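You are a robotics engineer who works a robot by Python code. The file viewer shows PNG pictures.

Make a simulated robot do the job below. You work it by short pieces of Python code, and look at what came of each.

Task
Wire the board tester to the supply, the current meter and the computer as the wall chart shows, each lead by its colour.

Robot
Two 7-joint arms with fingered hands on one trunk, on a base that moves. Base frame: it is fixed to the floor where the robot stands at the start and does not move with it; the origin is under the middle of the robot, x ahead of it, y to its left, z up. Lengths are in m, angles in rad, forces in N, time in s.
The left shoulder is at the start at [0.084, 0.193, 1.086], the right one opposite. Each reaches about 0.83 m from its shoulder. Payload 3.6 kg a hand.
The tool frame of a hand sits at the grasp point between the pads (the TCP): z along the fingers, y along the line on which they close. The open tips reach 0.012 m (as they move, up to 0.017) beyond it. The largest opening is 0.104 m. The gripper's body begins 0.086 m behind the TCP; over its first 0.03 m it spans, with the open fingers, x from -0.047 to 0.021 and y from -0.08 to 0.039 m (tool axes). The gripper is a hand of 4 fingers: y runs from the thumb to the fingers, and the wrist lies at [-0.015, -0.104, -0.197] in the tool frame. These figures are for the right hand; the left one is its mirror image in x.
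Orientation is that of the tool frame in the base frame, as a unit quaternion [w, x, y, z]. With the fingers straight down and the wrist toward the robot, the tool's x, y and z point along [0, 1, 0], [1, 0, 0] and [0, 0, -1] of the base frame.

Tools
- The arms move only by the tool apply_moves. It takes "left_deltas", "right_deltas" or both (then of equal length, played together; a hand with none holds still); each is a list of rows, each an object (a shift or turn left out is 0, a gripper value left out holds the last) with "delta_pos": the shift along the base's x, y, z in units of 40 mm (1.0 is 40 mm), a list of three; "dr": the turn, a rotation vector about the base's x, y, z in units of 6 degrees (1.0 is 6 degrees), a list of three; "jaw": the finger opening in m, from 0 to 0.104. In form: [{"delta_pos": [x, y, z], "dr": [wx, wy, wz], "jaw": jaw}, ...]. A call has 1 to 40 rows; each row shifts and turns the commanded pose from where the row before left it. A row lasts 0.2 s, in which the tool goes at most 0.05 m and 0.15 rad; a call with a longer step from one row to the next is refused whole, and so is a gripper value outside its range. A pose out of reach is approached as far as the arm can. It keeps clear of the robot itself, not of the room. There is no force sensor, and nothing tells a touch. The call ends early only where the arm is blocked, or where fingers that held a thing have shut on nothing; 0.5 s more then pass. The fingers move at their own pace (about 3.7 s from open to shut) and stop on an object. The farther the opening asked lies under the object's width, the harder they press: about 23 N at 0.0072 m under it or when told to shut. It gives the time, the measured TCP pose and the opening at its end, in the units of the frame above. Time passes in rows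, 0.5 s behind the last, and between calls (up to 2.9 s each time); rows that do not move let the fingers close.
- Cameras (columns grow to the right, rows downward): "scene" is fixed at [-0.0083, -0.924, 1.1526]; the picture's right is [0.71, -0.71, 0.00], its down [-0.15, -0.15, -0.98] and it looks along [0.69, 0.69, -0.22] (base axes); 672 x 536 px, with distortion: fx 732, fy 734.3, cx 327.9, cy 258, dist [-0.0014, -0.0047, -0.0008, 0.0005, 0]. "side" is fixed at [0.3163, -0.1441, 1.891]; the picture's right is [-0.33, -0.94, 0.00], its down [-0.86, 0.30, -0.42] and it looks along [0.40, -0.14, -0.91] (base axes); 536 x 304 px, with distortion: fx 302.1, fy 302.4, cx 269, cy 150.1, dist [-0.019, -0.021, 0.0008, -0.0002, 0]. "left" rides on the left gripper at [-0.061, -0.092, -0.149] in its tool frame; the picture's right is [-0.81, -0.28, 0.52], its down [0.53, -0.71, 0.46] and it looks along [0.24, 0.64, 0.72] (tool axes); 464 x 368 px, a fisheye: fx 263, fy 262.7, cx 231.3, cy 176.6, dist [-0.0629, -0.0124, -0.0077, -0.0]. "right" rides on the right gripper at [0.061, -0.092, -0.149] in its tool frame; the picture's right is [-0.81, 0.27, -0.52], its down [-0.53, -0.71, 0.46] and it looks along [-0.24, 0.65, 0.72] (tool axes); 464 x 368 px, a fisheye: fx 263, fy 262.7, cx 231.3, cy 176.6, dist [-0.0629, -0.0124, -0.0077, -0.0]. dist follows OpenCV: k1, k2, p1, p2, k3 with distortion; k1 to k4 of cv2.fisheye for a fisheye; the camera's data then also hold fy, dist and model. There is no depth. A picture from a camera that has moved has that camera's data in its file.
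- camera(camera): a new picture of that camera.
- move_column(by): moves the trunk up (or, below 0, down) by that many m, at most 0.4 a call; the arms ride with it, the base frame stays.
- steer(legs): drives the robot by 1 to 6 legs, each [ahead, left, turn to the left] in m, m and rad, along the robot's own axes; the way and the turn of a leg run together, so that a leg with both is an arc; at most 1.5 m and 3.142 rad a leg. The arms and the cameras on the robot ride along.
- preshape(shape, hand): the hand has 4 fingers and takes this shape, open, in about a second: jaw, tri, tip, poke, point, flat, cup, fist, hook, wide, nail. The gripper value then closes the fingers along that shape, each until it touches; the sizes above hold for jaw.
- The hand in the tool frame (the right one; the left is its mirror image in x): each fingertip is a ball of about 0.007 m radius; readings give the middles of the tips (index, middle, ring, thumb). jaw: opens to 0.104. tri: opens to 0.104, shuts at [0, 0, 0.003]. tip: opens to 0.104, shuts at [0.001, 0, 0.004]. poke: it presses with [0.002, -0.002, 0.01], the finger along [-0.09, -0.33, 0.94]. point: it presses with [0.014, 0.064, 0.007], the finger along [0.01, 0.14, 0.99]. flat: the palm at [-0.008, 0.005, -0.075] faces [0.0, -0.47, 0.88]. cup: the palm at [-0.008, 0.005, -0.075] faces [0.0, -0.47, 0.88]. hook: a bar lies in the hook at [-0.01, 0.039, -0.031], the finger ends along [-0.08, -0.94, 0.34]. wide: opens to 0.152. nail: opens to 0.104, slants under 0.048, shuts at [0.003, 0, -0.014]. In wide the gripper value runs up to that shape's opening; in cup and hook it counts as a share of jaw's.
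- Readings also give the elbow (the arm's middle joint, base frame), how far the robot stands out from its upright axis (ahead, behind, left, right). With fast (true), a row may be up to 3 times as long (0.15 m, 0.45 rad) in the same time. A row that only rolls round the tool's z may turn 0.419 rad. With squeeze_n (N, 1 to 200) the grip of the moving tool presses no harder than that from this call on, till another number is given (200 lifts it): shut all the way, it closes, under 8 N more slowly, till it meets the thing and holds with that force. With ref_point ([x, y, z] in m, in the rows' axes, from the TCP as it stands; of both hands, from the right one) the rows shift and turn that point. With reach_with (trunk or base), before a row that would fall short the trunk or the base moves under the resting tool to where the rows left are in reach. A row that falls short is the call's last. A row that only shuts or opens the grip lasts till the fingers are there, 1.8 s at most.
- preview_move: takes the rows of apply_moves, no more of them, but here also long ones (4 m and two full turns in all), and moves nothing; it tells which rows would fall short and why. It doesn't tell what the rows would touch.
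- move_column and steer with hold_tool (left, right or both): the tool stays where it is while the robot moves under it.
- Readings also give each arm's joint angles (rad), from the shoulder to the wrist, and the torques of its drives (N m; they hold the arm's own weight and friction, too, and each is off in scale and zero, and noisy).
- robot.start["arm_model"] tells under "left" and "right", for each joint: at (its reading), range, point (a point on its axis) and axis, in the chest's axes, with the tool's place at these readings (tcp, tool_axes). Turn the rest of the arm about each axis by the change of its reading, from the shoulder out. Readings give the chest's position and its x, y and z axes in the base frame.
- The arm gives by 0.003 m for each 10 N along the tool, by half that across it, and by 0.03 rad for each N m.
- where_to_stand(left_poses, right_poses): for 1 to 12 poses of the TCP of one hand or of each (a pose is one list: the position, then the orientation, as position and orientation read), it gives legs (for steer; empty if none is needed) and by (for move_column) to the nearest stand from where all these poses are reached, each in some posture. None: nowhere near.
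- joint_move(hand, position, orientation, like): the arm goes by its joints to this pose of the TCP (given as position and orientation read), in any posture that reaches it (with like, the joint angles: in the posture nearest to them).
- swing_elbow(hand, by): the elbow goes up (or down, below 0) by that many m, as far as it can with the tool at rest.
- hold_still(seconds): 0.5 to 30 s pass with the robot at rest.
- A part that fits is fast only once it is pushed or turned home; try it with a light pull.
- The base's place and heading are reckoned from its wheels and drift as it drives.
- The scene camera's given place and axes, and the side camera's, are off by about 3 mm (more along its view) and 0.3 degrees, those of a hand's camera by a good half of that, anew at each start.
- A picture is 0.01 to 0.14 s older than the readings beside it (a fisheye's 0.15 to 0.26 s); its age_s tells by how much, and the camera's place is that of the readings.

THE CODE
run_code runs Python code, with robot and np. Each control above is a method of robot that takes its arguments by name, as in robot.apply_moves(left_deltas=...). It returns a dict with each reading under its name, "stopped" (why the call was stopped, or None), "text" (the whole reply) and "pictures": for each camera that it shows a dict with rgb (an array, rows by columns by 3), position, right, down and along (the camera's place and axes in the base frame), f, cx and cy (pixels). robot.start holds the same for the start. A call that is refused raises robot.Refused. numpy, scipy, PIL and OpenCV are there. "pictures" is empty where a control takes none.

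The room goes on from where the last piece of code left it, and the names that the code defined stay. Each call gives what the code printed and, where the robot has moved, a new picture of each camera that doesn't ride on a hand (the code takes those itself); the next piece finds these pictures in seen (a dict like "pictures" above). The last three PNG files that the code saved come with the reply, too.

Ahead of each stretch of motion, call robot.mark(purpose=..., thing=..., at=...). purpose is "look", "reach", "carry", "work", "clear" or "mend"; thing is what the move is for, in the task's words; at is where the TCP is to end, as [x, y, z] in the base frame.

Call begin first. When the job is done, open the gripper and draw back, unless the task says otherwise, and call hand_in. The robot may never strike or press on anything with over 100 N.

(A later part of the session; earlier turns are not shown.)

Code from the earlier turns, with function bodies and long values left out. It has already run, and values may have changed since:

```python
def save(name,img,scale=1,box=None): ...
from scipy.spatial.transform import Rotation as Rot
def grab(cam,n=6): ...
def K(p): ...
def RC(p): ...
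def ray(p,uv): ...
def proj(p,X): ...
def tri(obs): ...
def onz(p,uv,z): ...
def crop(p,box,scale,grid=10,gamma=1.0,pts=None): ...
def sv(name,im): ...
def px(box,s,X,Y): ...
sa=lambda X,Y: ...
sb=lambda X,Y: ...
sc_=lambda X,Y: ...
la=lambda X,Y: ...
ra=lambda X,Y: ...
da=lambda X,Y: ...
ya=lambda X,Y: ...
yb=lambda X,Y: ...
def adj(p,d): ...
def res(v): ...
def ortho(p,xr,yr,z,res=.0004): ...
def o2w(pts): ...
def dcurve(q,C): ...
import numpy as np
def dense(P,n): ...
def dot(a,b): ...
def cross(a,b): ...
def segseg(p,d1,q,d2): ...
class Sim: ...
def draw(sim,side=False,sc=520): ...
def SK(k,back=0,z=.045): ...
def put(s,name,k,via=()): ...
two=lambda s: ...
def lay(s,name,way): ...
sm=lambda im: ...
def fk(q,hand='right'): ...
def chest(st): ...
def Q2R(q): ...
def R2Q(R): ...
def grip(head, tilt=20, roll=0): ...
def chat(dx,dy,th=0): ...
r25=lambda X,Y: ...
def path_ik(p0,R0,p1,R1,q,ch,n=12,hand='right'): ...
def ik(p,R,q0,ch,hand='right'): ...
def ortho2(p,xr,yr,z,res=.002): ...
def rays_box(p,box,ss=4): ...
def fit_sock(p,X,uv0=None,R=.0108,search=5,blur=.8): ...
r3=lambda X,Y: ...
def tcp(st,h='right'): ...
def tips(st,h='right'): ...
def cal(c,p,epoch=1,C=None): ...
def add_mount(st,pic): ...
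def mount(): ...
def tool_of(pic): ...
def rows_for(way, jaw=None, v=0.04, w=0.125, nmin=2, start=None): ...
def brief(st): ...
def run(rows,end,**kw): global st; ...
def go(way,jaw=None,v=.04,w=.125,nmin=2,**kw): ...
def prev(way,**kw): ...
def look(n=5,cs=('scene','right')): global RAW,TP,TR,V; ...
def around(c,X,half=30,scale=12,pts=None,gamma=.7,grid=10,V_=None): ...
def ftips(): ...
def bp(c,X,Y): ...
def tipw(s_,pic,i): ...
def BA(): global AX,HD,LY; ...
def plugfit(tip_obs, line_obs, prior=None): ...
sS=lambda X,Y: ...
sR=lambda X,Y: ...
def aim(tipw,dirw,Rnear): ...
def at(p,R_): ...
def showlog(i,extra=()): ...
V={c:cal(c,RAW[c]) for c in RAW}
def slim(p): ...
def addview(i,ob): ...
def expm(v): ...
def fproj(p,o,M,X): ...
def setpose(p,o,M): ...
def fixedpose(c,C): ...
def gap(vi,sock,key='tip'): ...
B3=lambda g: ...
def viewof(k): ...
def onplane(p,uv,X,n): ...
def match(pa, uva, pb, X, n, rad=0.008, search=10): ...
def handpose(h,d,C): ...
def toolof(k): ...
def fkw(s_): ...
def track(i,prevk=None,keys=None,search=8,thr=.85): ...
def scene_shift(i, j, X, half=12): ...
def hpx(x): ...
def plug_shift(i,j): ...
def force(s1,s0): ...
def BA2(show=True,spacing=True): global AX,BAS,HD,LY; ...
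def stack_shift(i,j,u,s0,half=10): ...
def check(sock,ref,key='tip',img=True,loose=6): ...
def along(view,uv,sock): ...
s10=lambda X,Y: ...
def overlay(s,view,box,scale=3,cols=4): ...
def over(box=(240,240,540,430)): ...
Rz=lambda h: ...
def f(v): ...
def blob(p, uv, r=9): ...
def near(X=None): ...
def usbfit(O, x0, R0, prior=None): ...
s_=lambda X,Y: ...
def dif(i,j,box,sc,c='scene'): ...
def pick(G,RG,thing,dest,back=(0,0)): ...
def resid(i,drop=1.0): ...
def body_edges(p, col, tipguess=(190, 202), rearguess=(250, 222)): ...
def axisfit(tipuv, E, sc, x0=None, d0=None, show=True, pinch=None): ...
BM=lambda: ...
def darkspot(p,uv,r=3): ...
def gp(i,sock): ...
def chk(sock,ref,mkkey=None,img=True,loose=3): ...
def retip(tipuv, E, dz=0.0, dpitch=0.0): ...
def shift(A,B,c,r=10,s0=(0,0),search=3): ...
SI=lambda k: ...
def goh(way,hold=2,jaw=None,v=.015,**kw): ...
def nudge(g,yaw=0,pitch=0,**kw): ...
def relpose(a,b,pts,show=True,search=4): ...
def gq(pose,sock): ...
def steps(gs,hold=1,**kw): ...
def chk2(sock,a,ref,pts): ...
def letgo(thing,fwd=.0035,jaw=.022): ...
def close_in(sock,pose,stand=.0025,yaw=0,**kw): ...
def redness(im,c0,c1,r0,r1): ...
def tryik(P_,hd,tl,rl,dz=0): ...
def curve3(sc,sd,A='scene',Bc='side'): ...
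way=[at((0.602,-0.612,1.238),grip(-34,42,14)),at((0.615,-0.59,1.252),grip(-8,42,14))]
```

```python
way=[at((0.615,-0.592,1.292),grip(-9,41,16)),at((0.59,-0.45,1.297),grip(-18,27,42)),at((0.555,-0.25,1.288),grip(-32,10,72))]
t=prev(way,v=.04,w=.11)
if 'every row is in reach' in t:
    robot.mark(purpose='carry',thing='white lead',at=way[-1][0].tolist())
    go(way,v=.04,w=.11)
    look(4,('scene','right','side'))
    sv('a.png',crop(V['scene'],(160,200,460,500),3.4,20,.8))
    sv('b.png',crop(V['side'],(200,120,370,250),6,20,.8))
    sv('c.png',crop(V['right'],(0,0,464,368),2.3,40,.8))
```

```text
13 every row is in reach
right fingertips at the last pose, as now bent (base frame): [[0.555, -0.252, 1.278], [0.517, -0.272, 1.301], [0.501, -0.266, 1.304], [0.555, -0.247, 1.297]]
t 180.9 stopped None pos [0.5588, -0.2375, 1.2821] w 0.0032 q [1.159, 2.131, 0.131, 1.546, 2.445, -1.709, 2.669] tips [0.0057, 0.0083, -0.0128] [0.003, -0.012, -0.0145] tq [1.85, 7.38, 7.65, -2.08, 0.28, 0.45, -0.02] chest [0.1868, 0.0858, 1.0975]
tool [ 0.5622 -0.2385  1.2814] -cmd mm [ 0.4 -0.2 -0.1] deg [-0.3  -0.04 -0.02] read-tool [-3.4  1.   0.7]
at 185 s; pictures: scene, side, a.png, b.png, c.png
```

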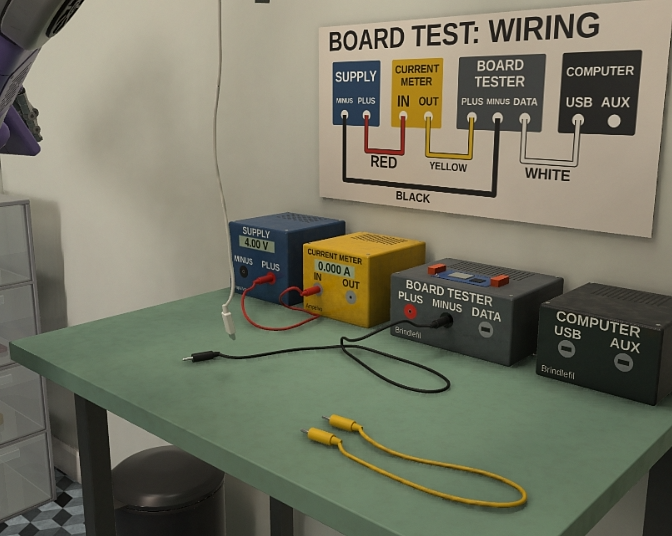

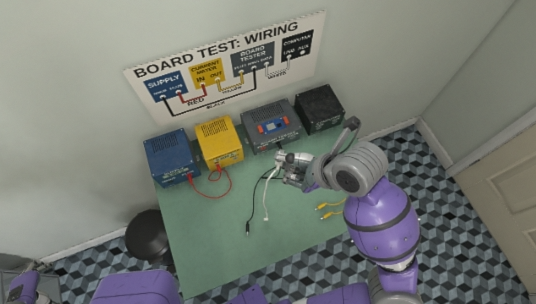

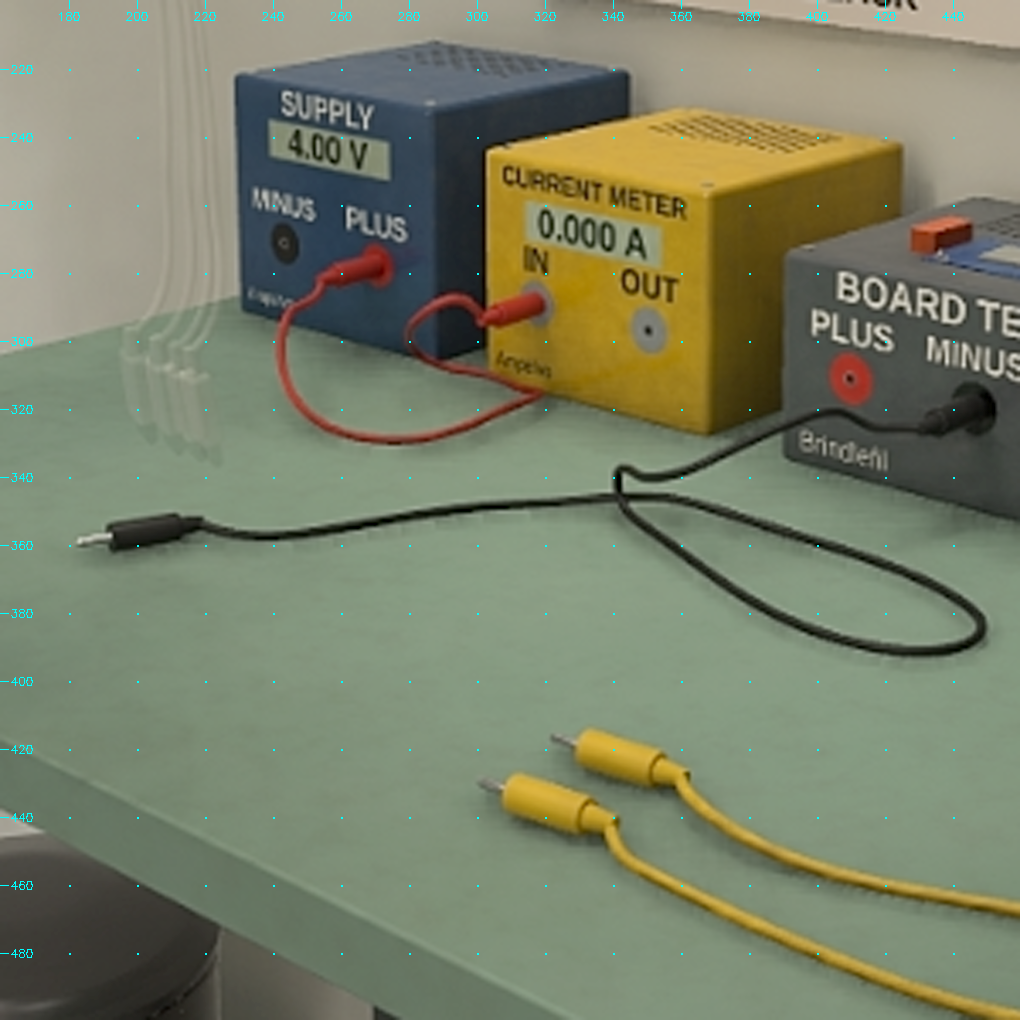

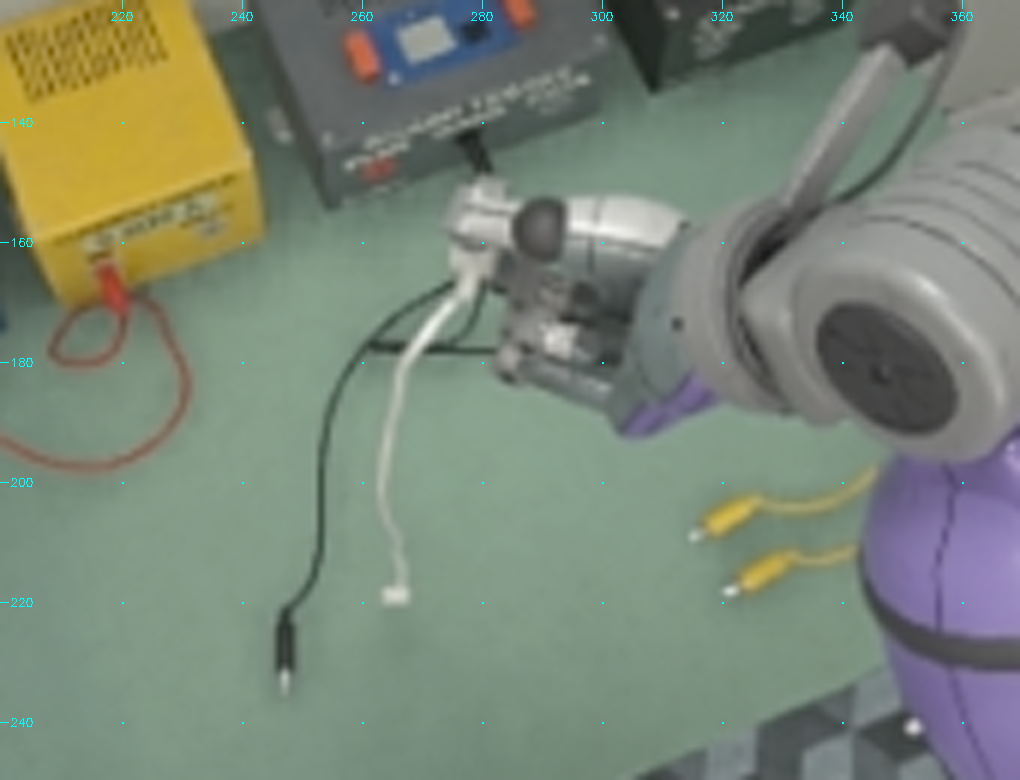

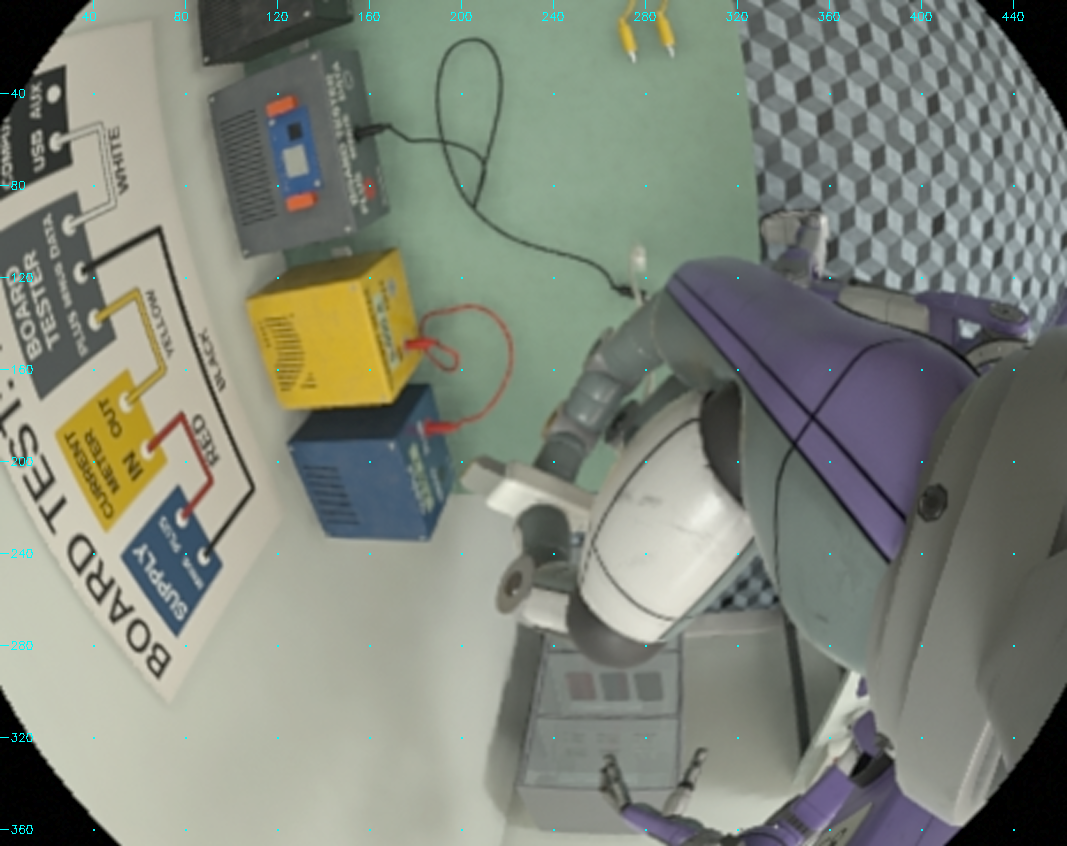

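```python
A=[];Bm=[];Cm=[];FR=[]
for i in range(3):
    look(1,('scene','right','side'));FR.append(V)
    A.append(crop(V['scene'],(180,250,260,370),5,20,.8));Bm.append(crop(V['side'],(245,190,285,240),10,10,.8));Cm.append(crop(V['right'],(258,90,298,140),10,10,.8))
sv('a.png',np.hstack(A));sv('b.png',np.hstack(Bm));sv('c.png',np.hstack(Cm))
```

```text
tool [ 0.5622 -0.2385  1.2814] -cmd mm [ 0.4 -0.2 -0.1] deg [-0.3  -0.04 -0.02] read-tool [-3.4  1.   0.7]
tool [ 0.5622 -0.2385  1.2814] -cmd mm [ 0.4 -0.2 -0.1] deg [-0.3  -0.04 -0.02] read-tool [-3.4  1.   0.7]
tool [ 0.5622 -0.2385  1.2814] -cmd mm [ 0.4 -0.2 -0.1] deg [-0.3  -0.04 -0.02] read-tool [-3.4  1.   0.7]
at 185 s; pictures: a.png, b.png, c.png
```

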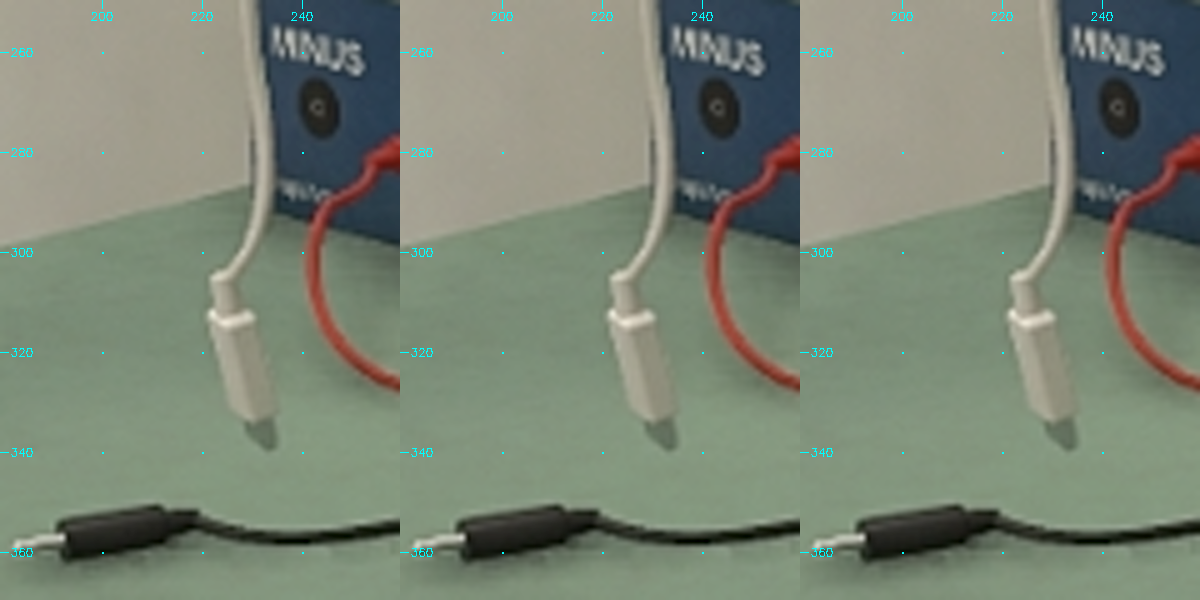

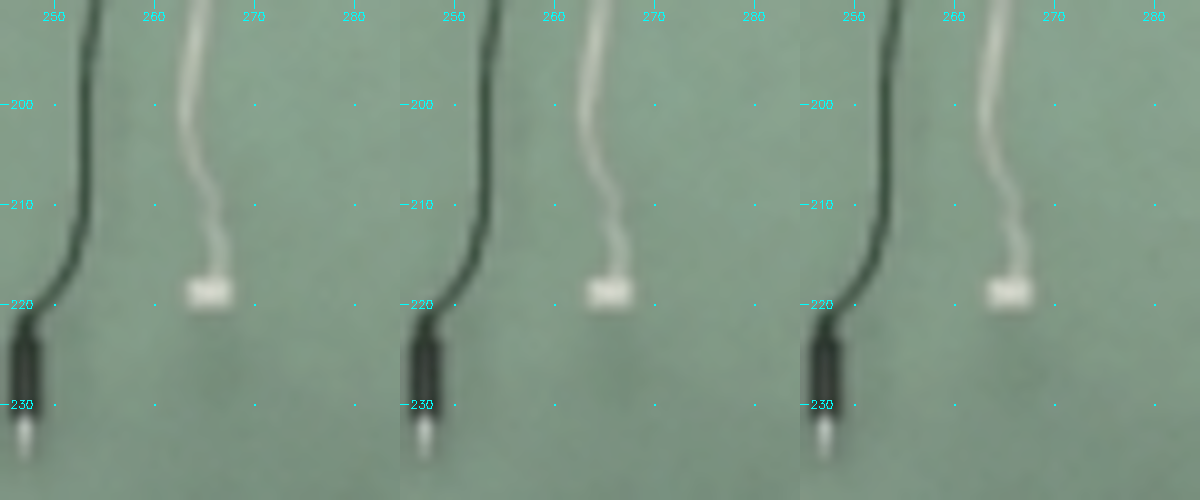

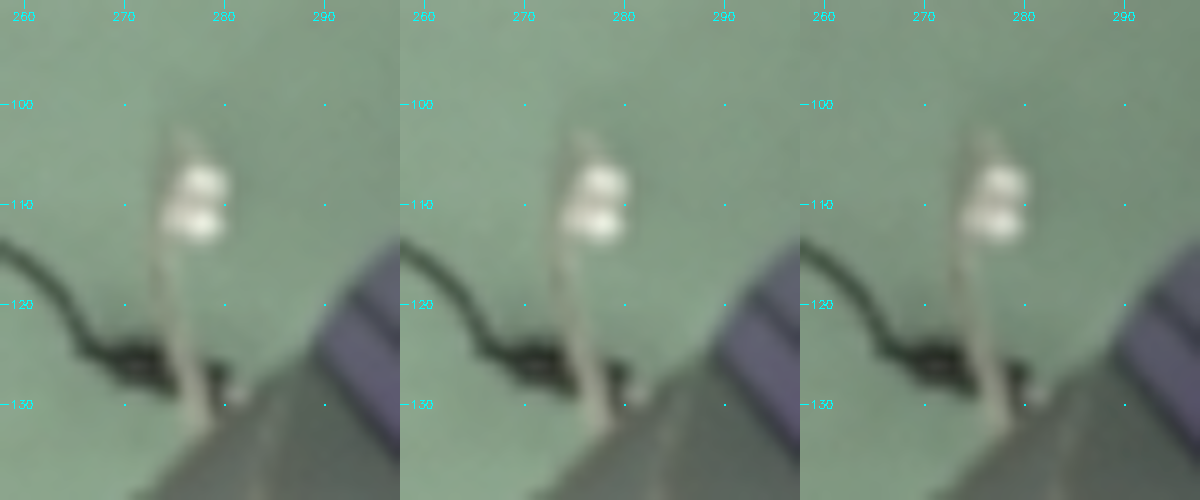

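```python
T2,_=tri([(V['scene'],np.array((232.8,338.))),(V['side'],np.array((265.5,218.8)))]);print(T2,_)
gap=T2[2]-.801;z1=1.288-gap
way=[at((0.558,-0.252,z1+.004),grip(-32,10,72)),at((0.595,-0.275,z1-.012),grip(-34,10,72)),at((0.645,-0.325,z1-.04),grip(-38,10,72)),at((0.68,-0.42,z1-.11),grip(-43,10,72))]
t=prev(way,v=.022,w=.11)
if 'every row is in reach' in t:
    go(way,v=.022,w=.11)
    look(1,('scene','right','side'))
    sv('a.png',crop(V['scene'],(160,200,460,500),3.4,20,.8))
    sv('b.png',crop(V['side'],(200,120,370,250),6,20,.8))
    sv('c.png',crop(V['right'],(0,0,464,368),2.3,40,.8))
```

```text
[ 0.5352 -0.2055  0.848 ] [-0.1152  0.0291  0.0759 -0.3087]
15 every row is in reach
right fingertips at the last pose, as now bent (base frame): [[0.679, -0.423, 1.12], [0.638, -0.434, 1.144], [0.624, -0.425, 1.146], [0.681, -0.418, 1.14]]
t 188.1 stopped None pos [0.6875, -0.4098, 1.1242] w 0.0032 q [0.997, 1.824, -0.075, 1.176, 2.089, -1.532, 2.323] tips [0.0057, 0.0083, -0.0128] [0.003, -0.012, -0.0145] tq [5.5, 11.28, 9.28, 0.56, 0.28, 0.46, 0.06] chest [0.1868, 0.0857, 1.0975]
tool [ 0.6899 -0.41    1.1229] -cmd mm [ 1.1 -0.2 -1.6] deg [-0.16  0.37 -0.07] read-tool [-2.4  0.2  1.3]
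at 188 s; pictures: scene, side, a.png, b.png, c.png
```

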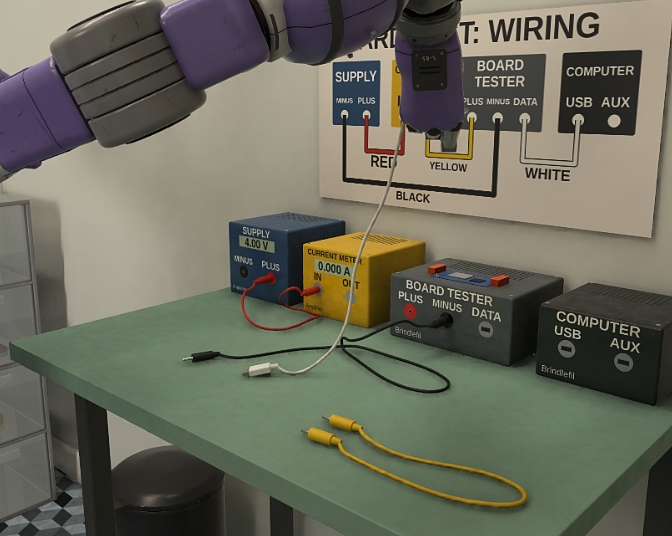

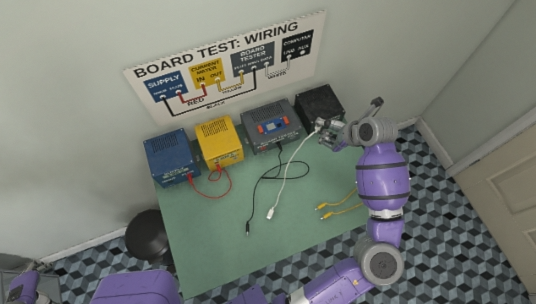

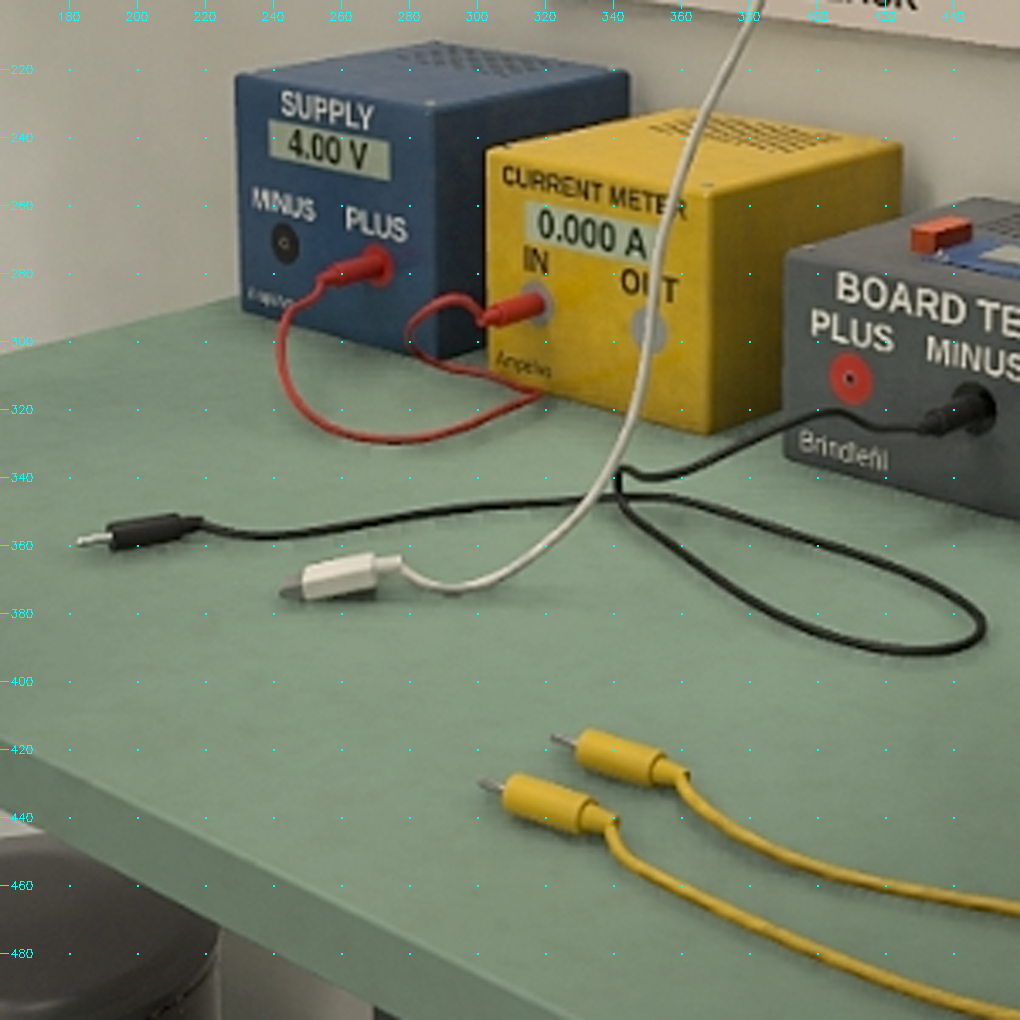

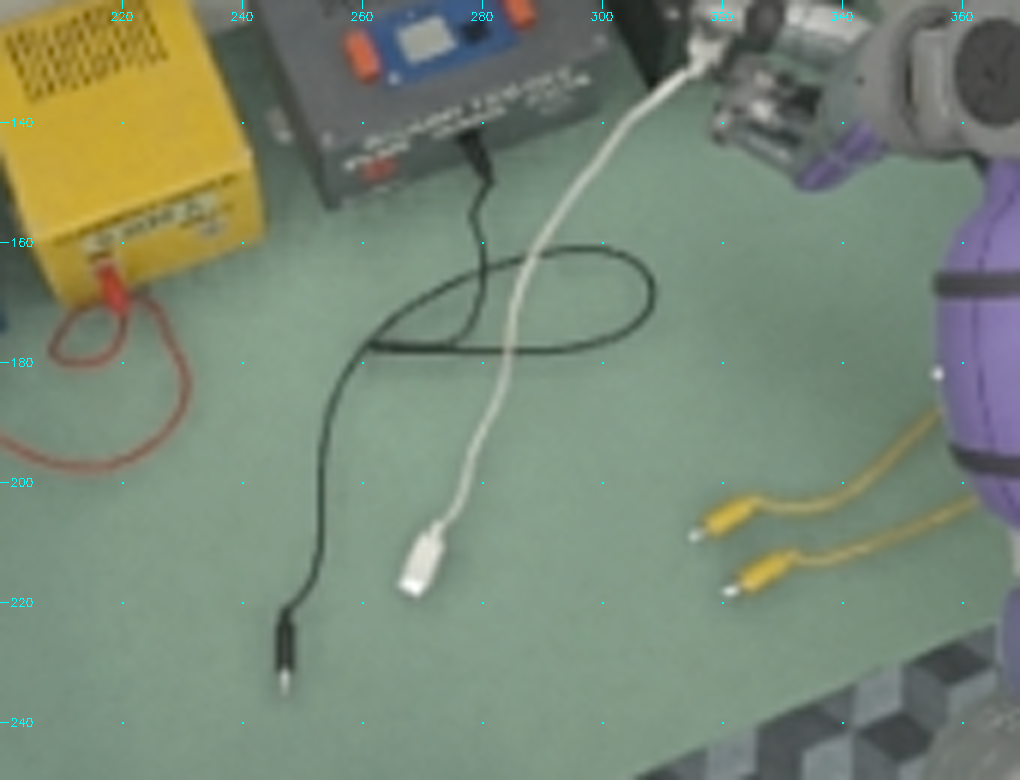

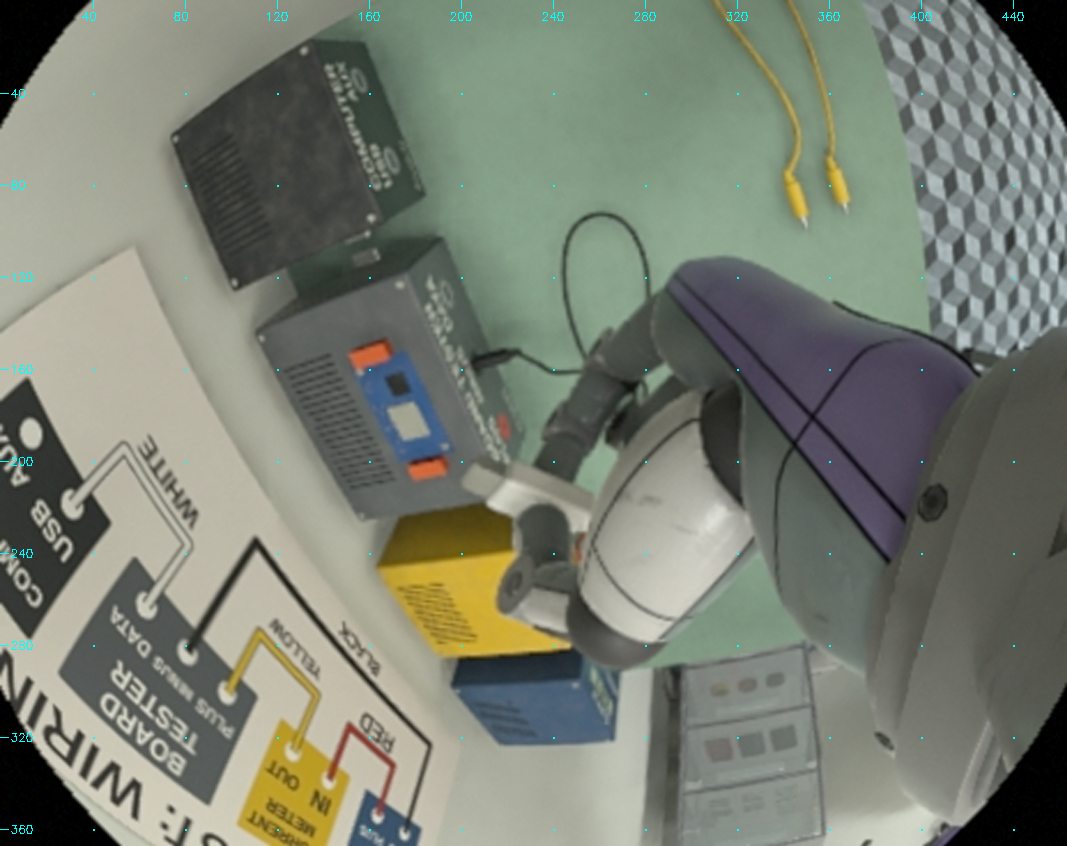

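```python
way=[at((0.685,-0.50,1.075),grip(-46,10,72)),at((0.68,-0.54,.985),grip(-48,10,72))]
t=prev(way+[at((0.675,-0.54,.856),grip(-48,10,72))],v=.025,w=.11)
if 'every row is in reach' in t:
    robot.mark(purpose='carry',thing='white lead',at=at((0.675,-0.54,.856),grip(-48,10,72))[0].tolist())
    go(way,v=.025,w=.11)
    look(1,('scene','right','side'))
    sv('a.png',crop(V['scene'],(160,200,560,520),3,20,.8))
    sv('b.png',crop(V['side'],(200,120,370,250),6,20,.8))
    sv('c.png',crop(V['right'],(0,0,464,368),2.3,40,.8))
```

```text
15 every row is in reach
right fingertips at the last pose, as now bent (base frame): [[0.674, -0.543, 0.846], [0.632, -0.551, 0.869], [0.618, -0.541, 0.871], [0.676, -0.538, 0.865]]
t 190.7 stopped None pos [0.69, -0.5302, 0.977] w 0.0032 q [0.646, 1.618, 0.058, 0.724, 2.072, -1.421, 1.909] tips [0.0057, 0.0083, -0.0128] [0.003, -0.012, -0.0145] tq [5.13, 14.44, 7.65, 1.18, 0.5, 0.23, 0.02] chest [0.1869, 0.0858, 1.0975]
tool [ 0.69   -0.5307  0.9762] -cmd mm [ 0.3 -0.1 -2.3] deg [ 0.21  0.11 -0.13] read-tool [0.  0.5 0.8]
at 191 s; pictures: scene, side, a.png, b.png, c.png
```

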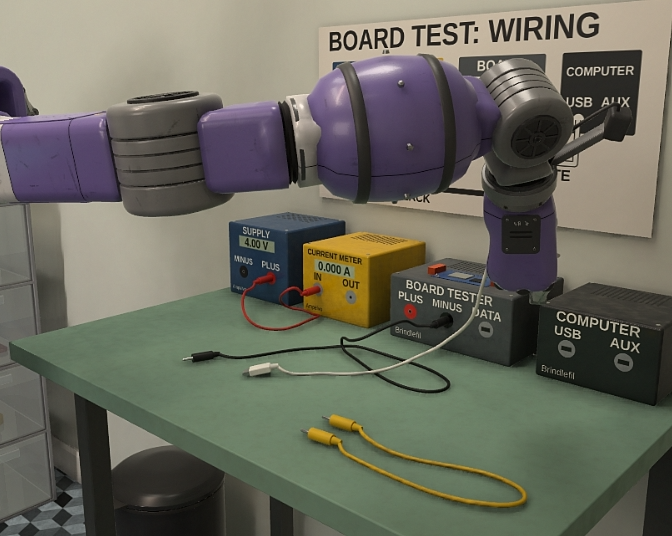

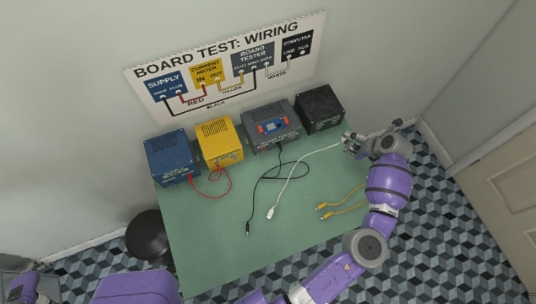

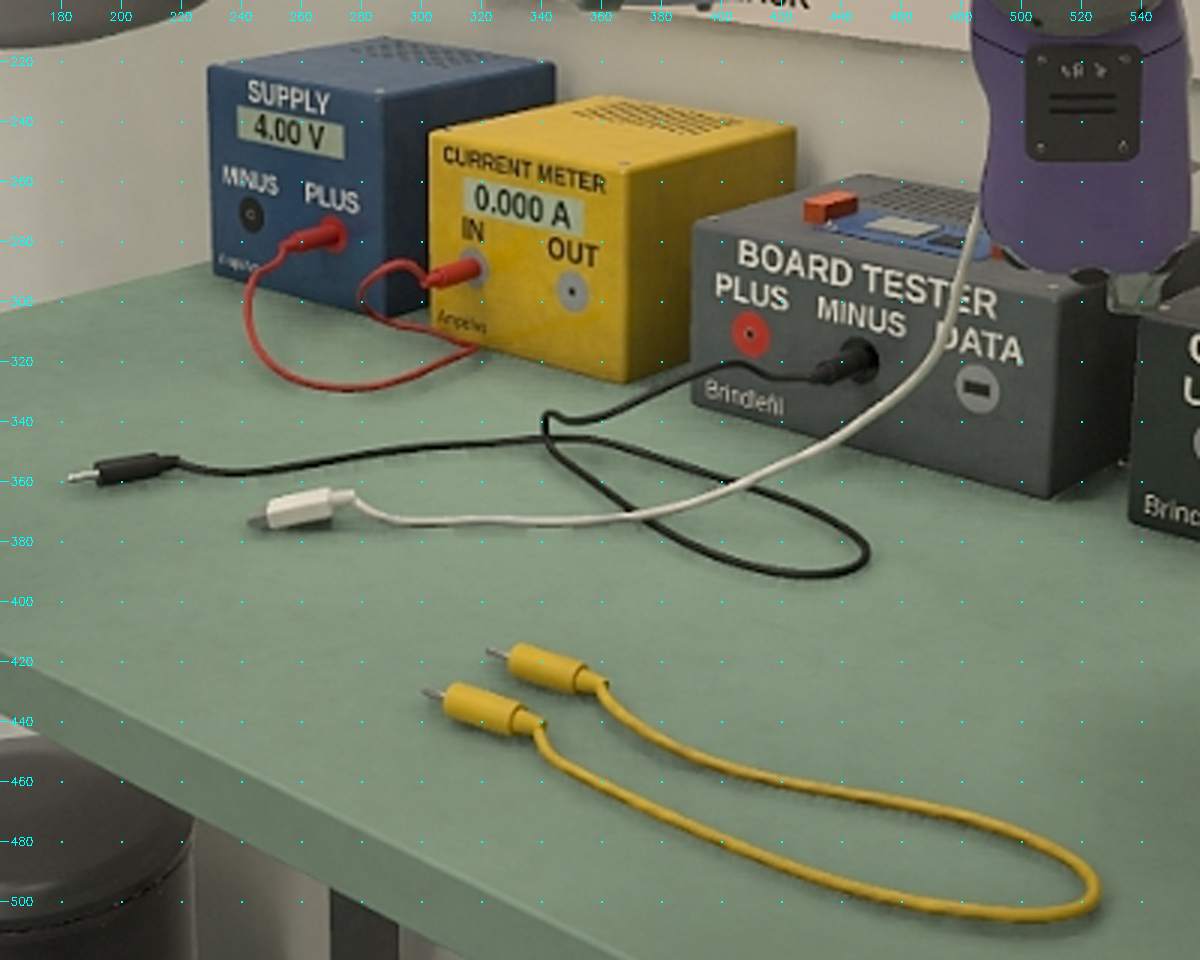

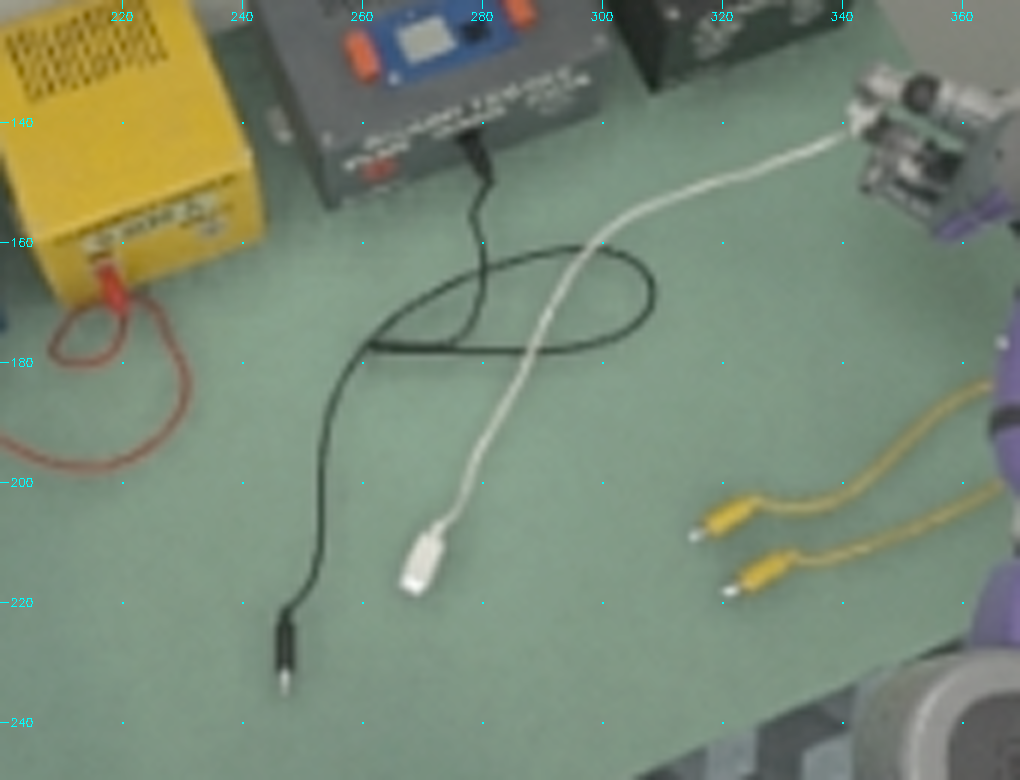

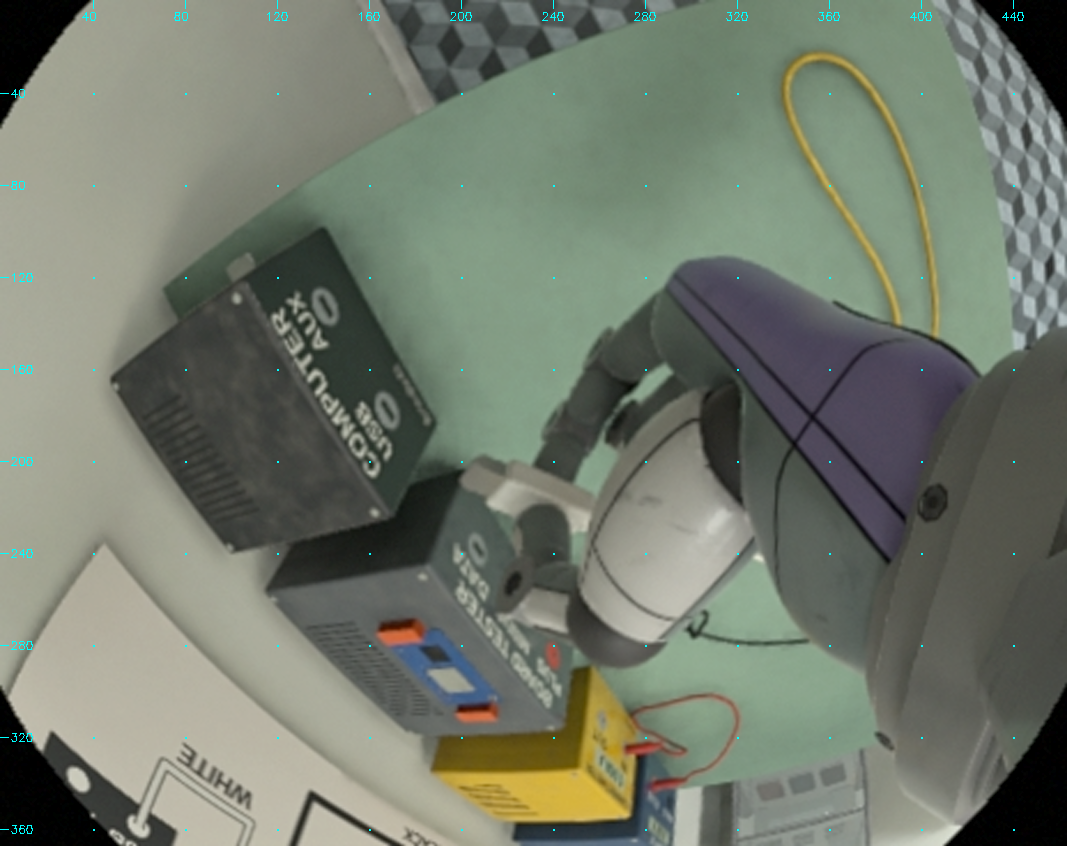

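```python
way=[at((0.668,-0.552,.91),grip(-50,10,72)),at((0.662,-0.555,.853),grip(-51,10,72))]
t=prev(way,v=.025,w=.11)
print([(P,h,tryik([*P,.808],h,10,0)) for P in [(0.662,-0.555),(0.67,-0.57),(0.65,-0.57)] for h in(-75,-65,-55,-45)])
if 'every row is in reach' in t:
    go(way,v=.025,w=.11)
    look(3,('scene','right','side'))
    sv('a.png',crop(V['scene'],(220,220,620,520),3,20,.8))
    sv('b.png',crop(V['side'],(220,120,390,250),6,20,.8))
    sv('c.png',crop(V['right'],(0,0,464,368),2.3,40,.8))
```

```text
7 every row is in reach
right fingertips at the last pose, as now bent (base frame): [[0.661, -0.557, 0.843], [0.619, -0.563, 0.866], [0.605, -0.552, 0.868], [0.663, -0.553, 0.862]]
[((0.662, -0.555), -75, '--'), ((0.662, -0.555), -65, '--'), ((0.662, -0.555), -55, 'ok(0.3,-1.6,2.1)'), ((0.662, -0.555), -45, 'ok(0.7,-1.7,2.1)'), ((0.67, -0.57), -75, '--'), ((0.67, -0.57), -65, '--'), ((0.67, -0.57), -55, '--'), ((0.67, -0.57), -45, 'ok(0.4,-1.6,2.0)'), ((0.65, -0.57), -75, '--'), ((0.65, -0.57), -65, '--'), ((0.65, -0.57), -55, 'ok(0.3,-1.6,2.1)'), ((0.65, -0.57), -45, 'ok(0.7,-1.7,2.1)')]
t 193.1 stopped None pos [0.6695, -0.5446, 0.8459] w 0.0032 q [0.108, 1.463, 0.33, 0.74, 2.21, -1.166, 1.77] tips [0.0057, 0.0083, -0.0128] [0.003, -0.012, -0.0145] tq [5.32, 13.19, 7.78, 0.32, 0.42, 0.17, 0.02] chest [0.1867, 0.0857, 1.0972]
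tool [ 0.6712 -0.5461  0.8457] -cmd mm [-1.   0.1 -0.8] deg [-0.01  0.11 -0.15] read-tool [-1.7  1.5  0.2]
at 193 s; pictures: scene, side, a.png, b.png, c.png
```

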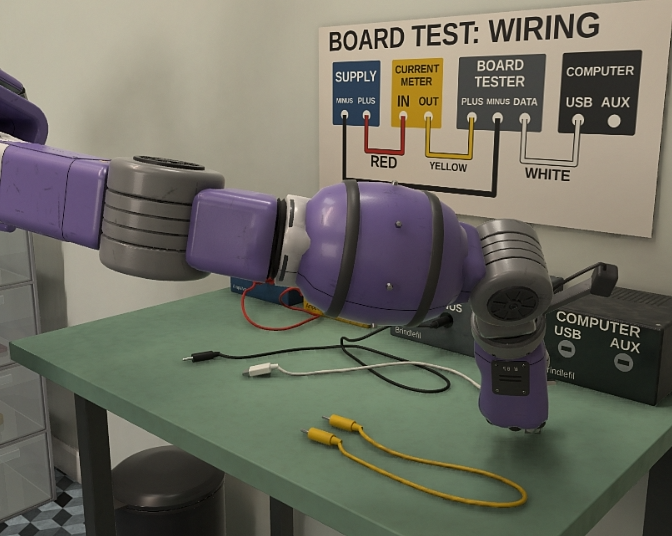

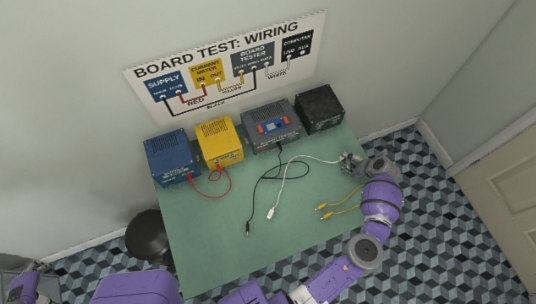

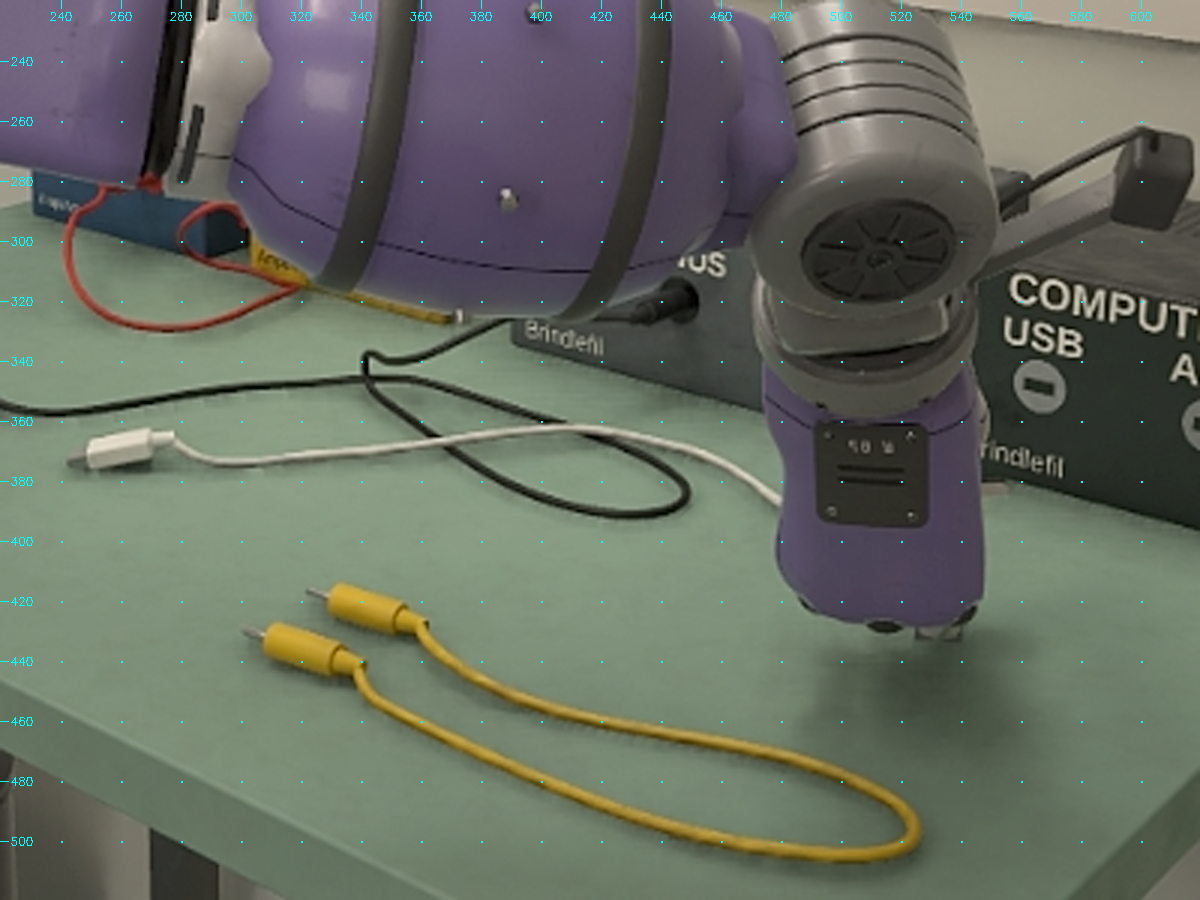

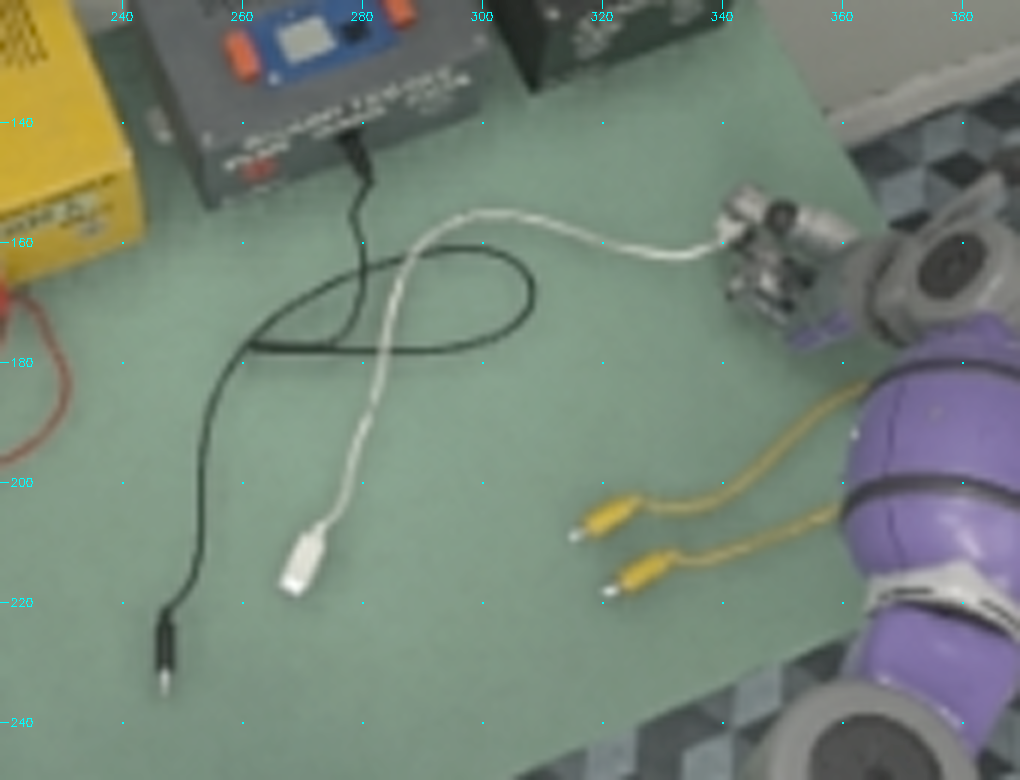

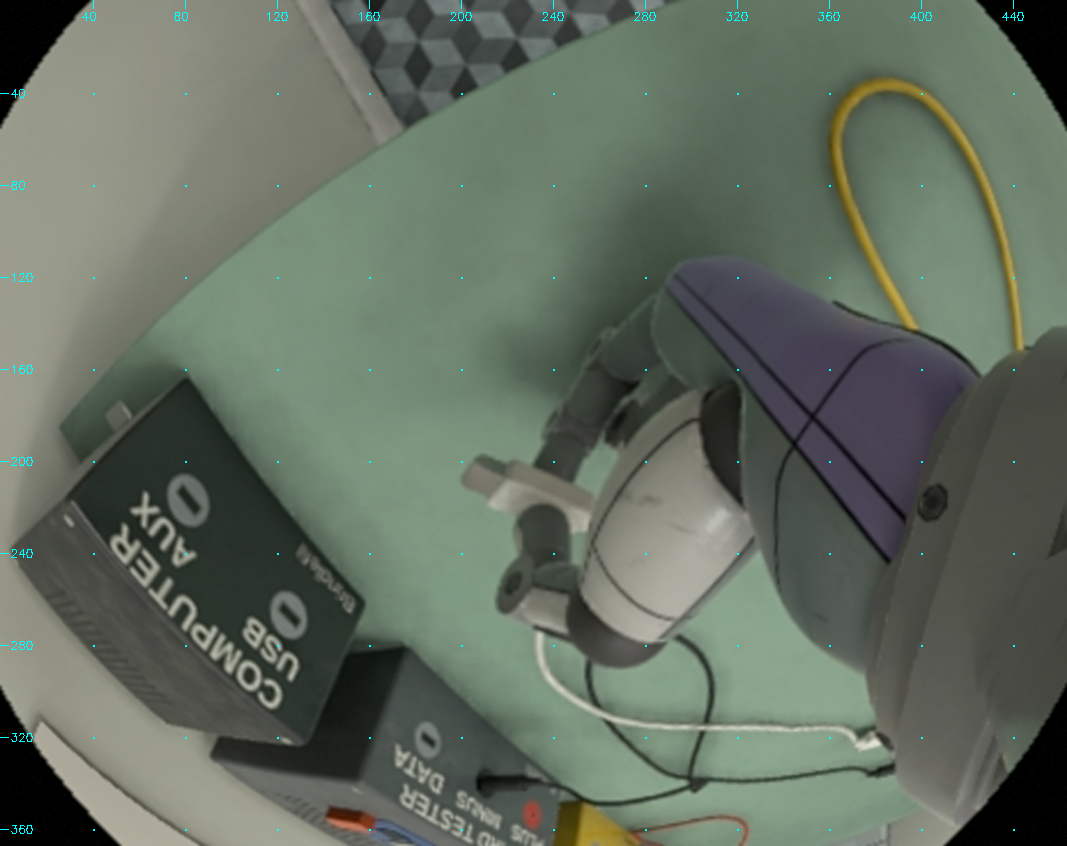

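```python
look(8,('scene','right','side'))
sv('a.png',crop(V['scene'],(470,350,580,450),10,10,.8))
sv('b.png',crop(V['right'],(190,170,270,250),12,10,.8))
for P in [(0.62,-0.50),(0.64,-0.52),(0.62,-0.55),(0.66,-0.55)]:
    print(P,[(h,tryik([*P,.808],h,10,0)) for h in(-100,-90,-80,-70,-60)])
for P in [(0.62,-0.50),(0.64,-0.52),(0.62,-0.55),(0.66,-0.55)]:
    print(P,'t25',[(h,tryik([*P,.808],h,25,0)) for h in(-100,-90,-80,-70,-60)])
print([(t_,tryik([.795,-.52,.845],3,t_,0)) for t_ in (10,25)])
def pose7(p,R_):
    q=Rot.from_matrix(R_).as_quat();return [*map(float,p),float(q[3]),*map(float,q[:3])]
for h in(-70,-90):
    print(robot.where_to_stand(right_poses=[pose7(*at((.66,-.555,.808),grip(h,10,0))),pose7(*at((.795,-.52,.845),grip(3,10,0)))])['text'])
```

```text
tool [ 0.6712 -0.5461  0.8457] -cmd mm [-1.   0.1 -0.8] deg [-0.01  0.11 -0.15] read-tool [-1.7  1.5  0.2]
(0.62, -0.5) [(-100, '--'), (-90, 'ok(0.3,-2.0,2.6)'), (-80, 'ok(0.7,-2.0,2.7)'), (-70, 'ok(0.9,-2.0,2.6)'), (-60, 'ok(1.1,-2.0,2.5)')]
(0.64, -0.52) [(-100, '--'), (-90, '--'), (-80, '--'), (-70, 'ok(0.5,-1.9,2.4)'), (-60, 'ok(0.8,-1.9,2.4)')]
(0.62, -0.55) [(-100, '--'), (-90, '--'), (-80, '--'), (-70, 'ok(0.5,-1.8,2.4)'), (-60, 'ok(0.8,-1.8,2.3)')]
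(0.66, -0.55) [(-100, '--'), (-90, '--'), (-80, '--'), (-70, '--'), (-60, '--')]
(0.62, -0.5) t25 [(-100, '--'), (-90, '--'), (-80, 'ok(1.0,-2.0,3.0)'), (-70, 'ok(1.2,-2.0,2.9)'), (-60, 'ok(1.3,-1.9,2.8)')]
(0.64, -0.52) t25 [(-100, '--'), (-90, '--'), (-80, 'ok(0.7,-1.9,2.8)'), (-70, 'ok(0.9,-1.9,2.7)'), (-60, 'ok(1.1,-1.9,2.7)')]
(0.62, -0.55) t25 [(-100, '--'), (-90, '--'), (-80, 'ok(0.7,-1.9,2.7)'), (-70, 'ok(0.9,-1.9,2.7)'), (-60, 'ok(1.1,-1.8,2.7)')]
(0.66, -0.55) t25 [(-100, '--'), (-90, '--'), (-80, '--'), (-70, 'ok(0.5,-1.7,2.6)'), (-60, 'ok(0.8,-1.7,2.6)')]
[(10, 'ok(0.5,-1.2,1.4)'), (25, 'ok(0.9,-1.1,1.7)')]
legs: [[0.075, -0.225, 0.0]]
by: 0.0
legs: [[0.075, -0.225, 0.0]]
by: 0.0
at 193 s; pictures: scene, side, a.png, b.png
```

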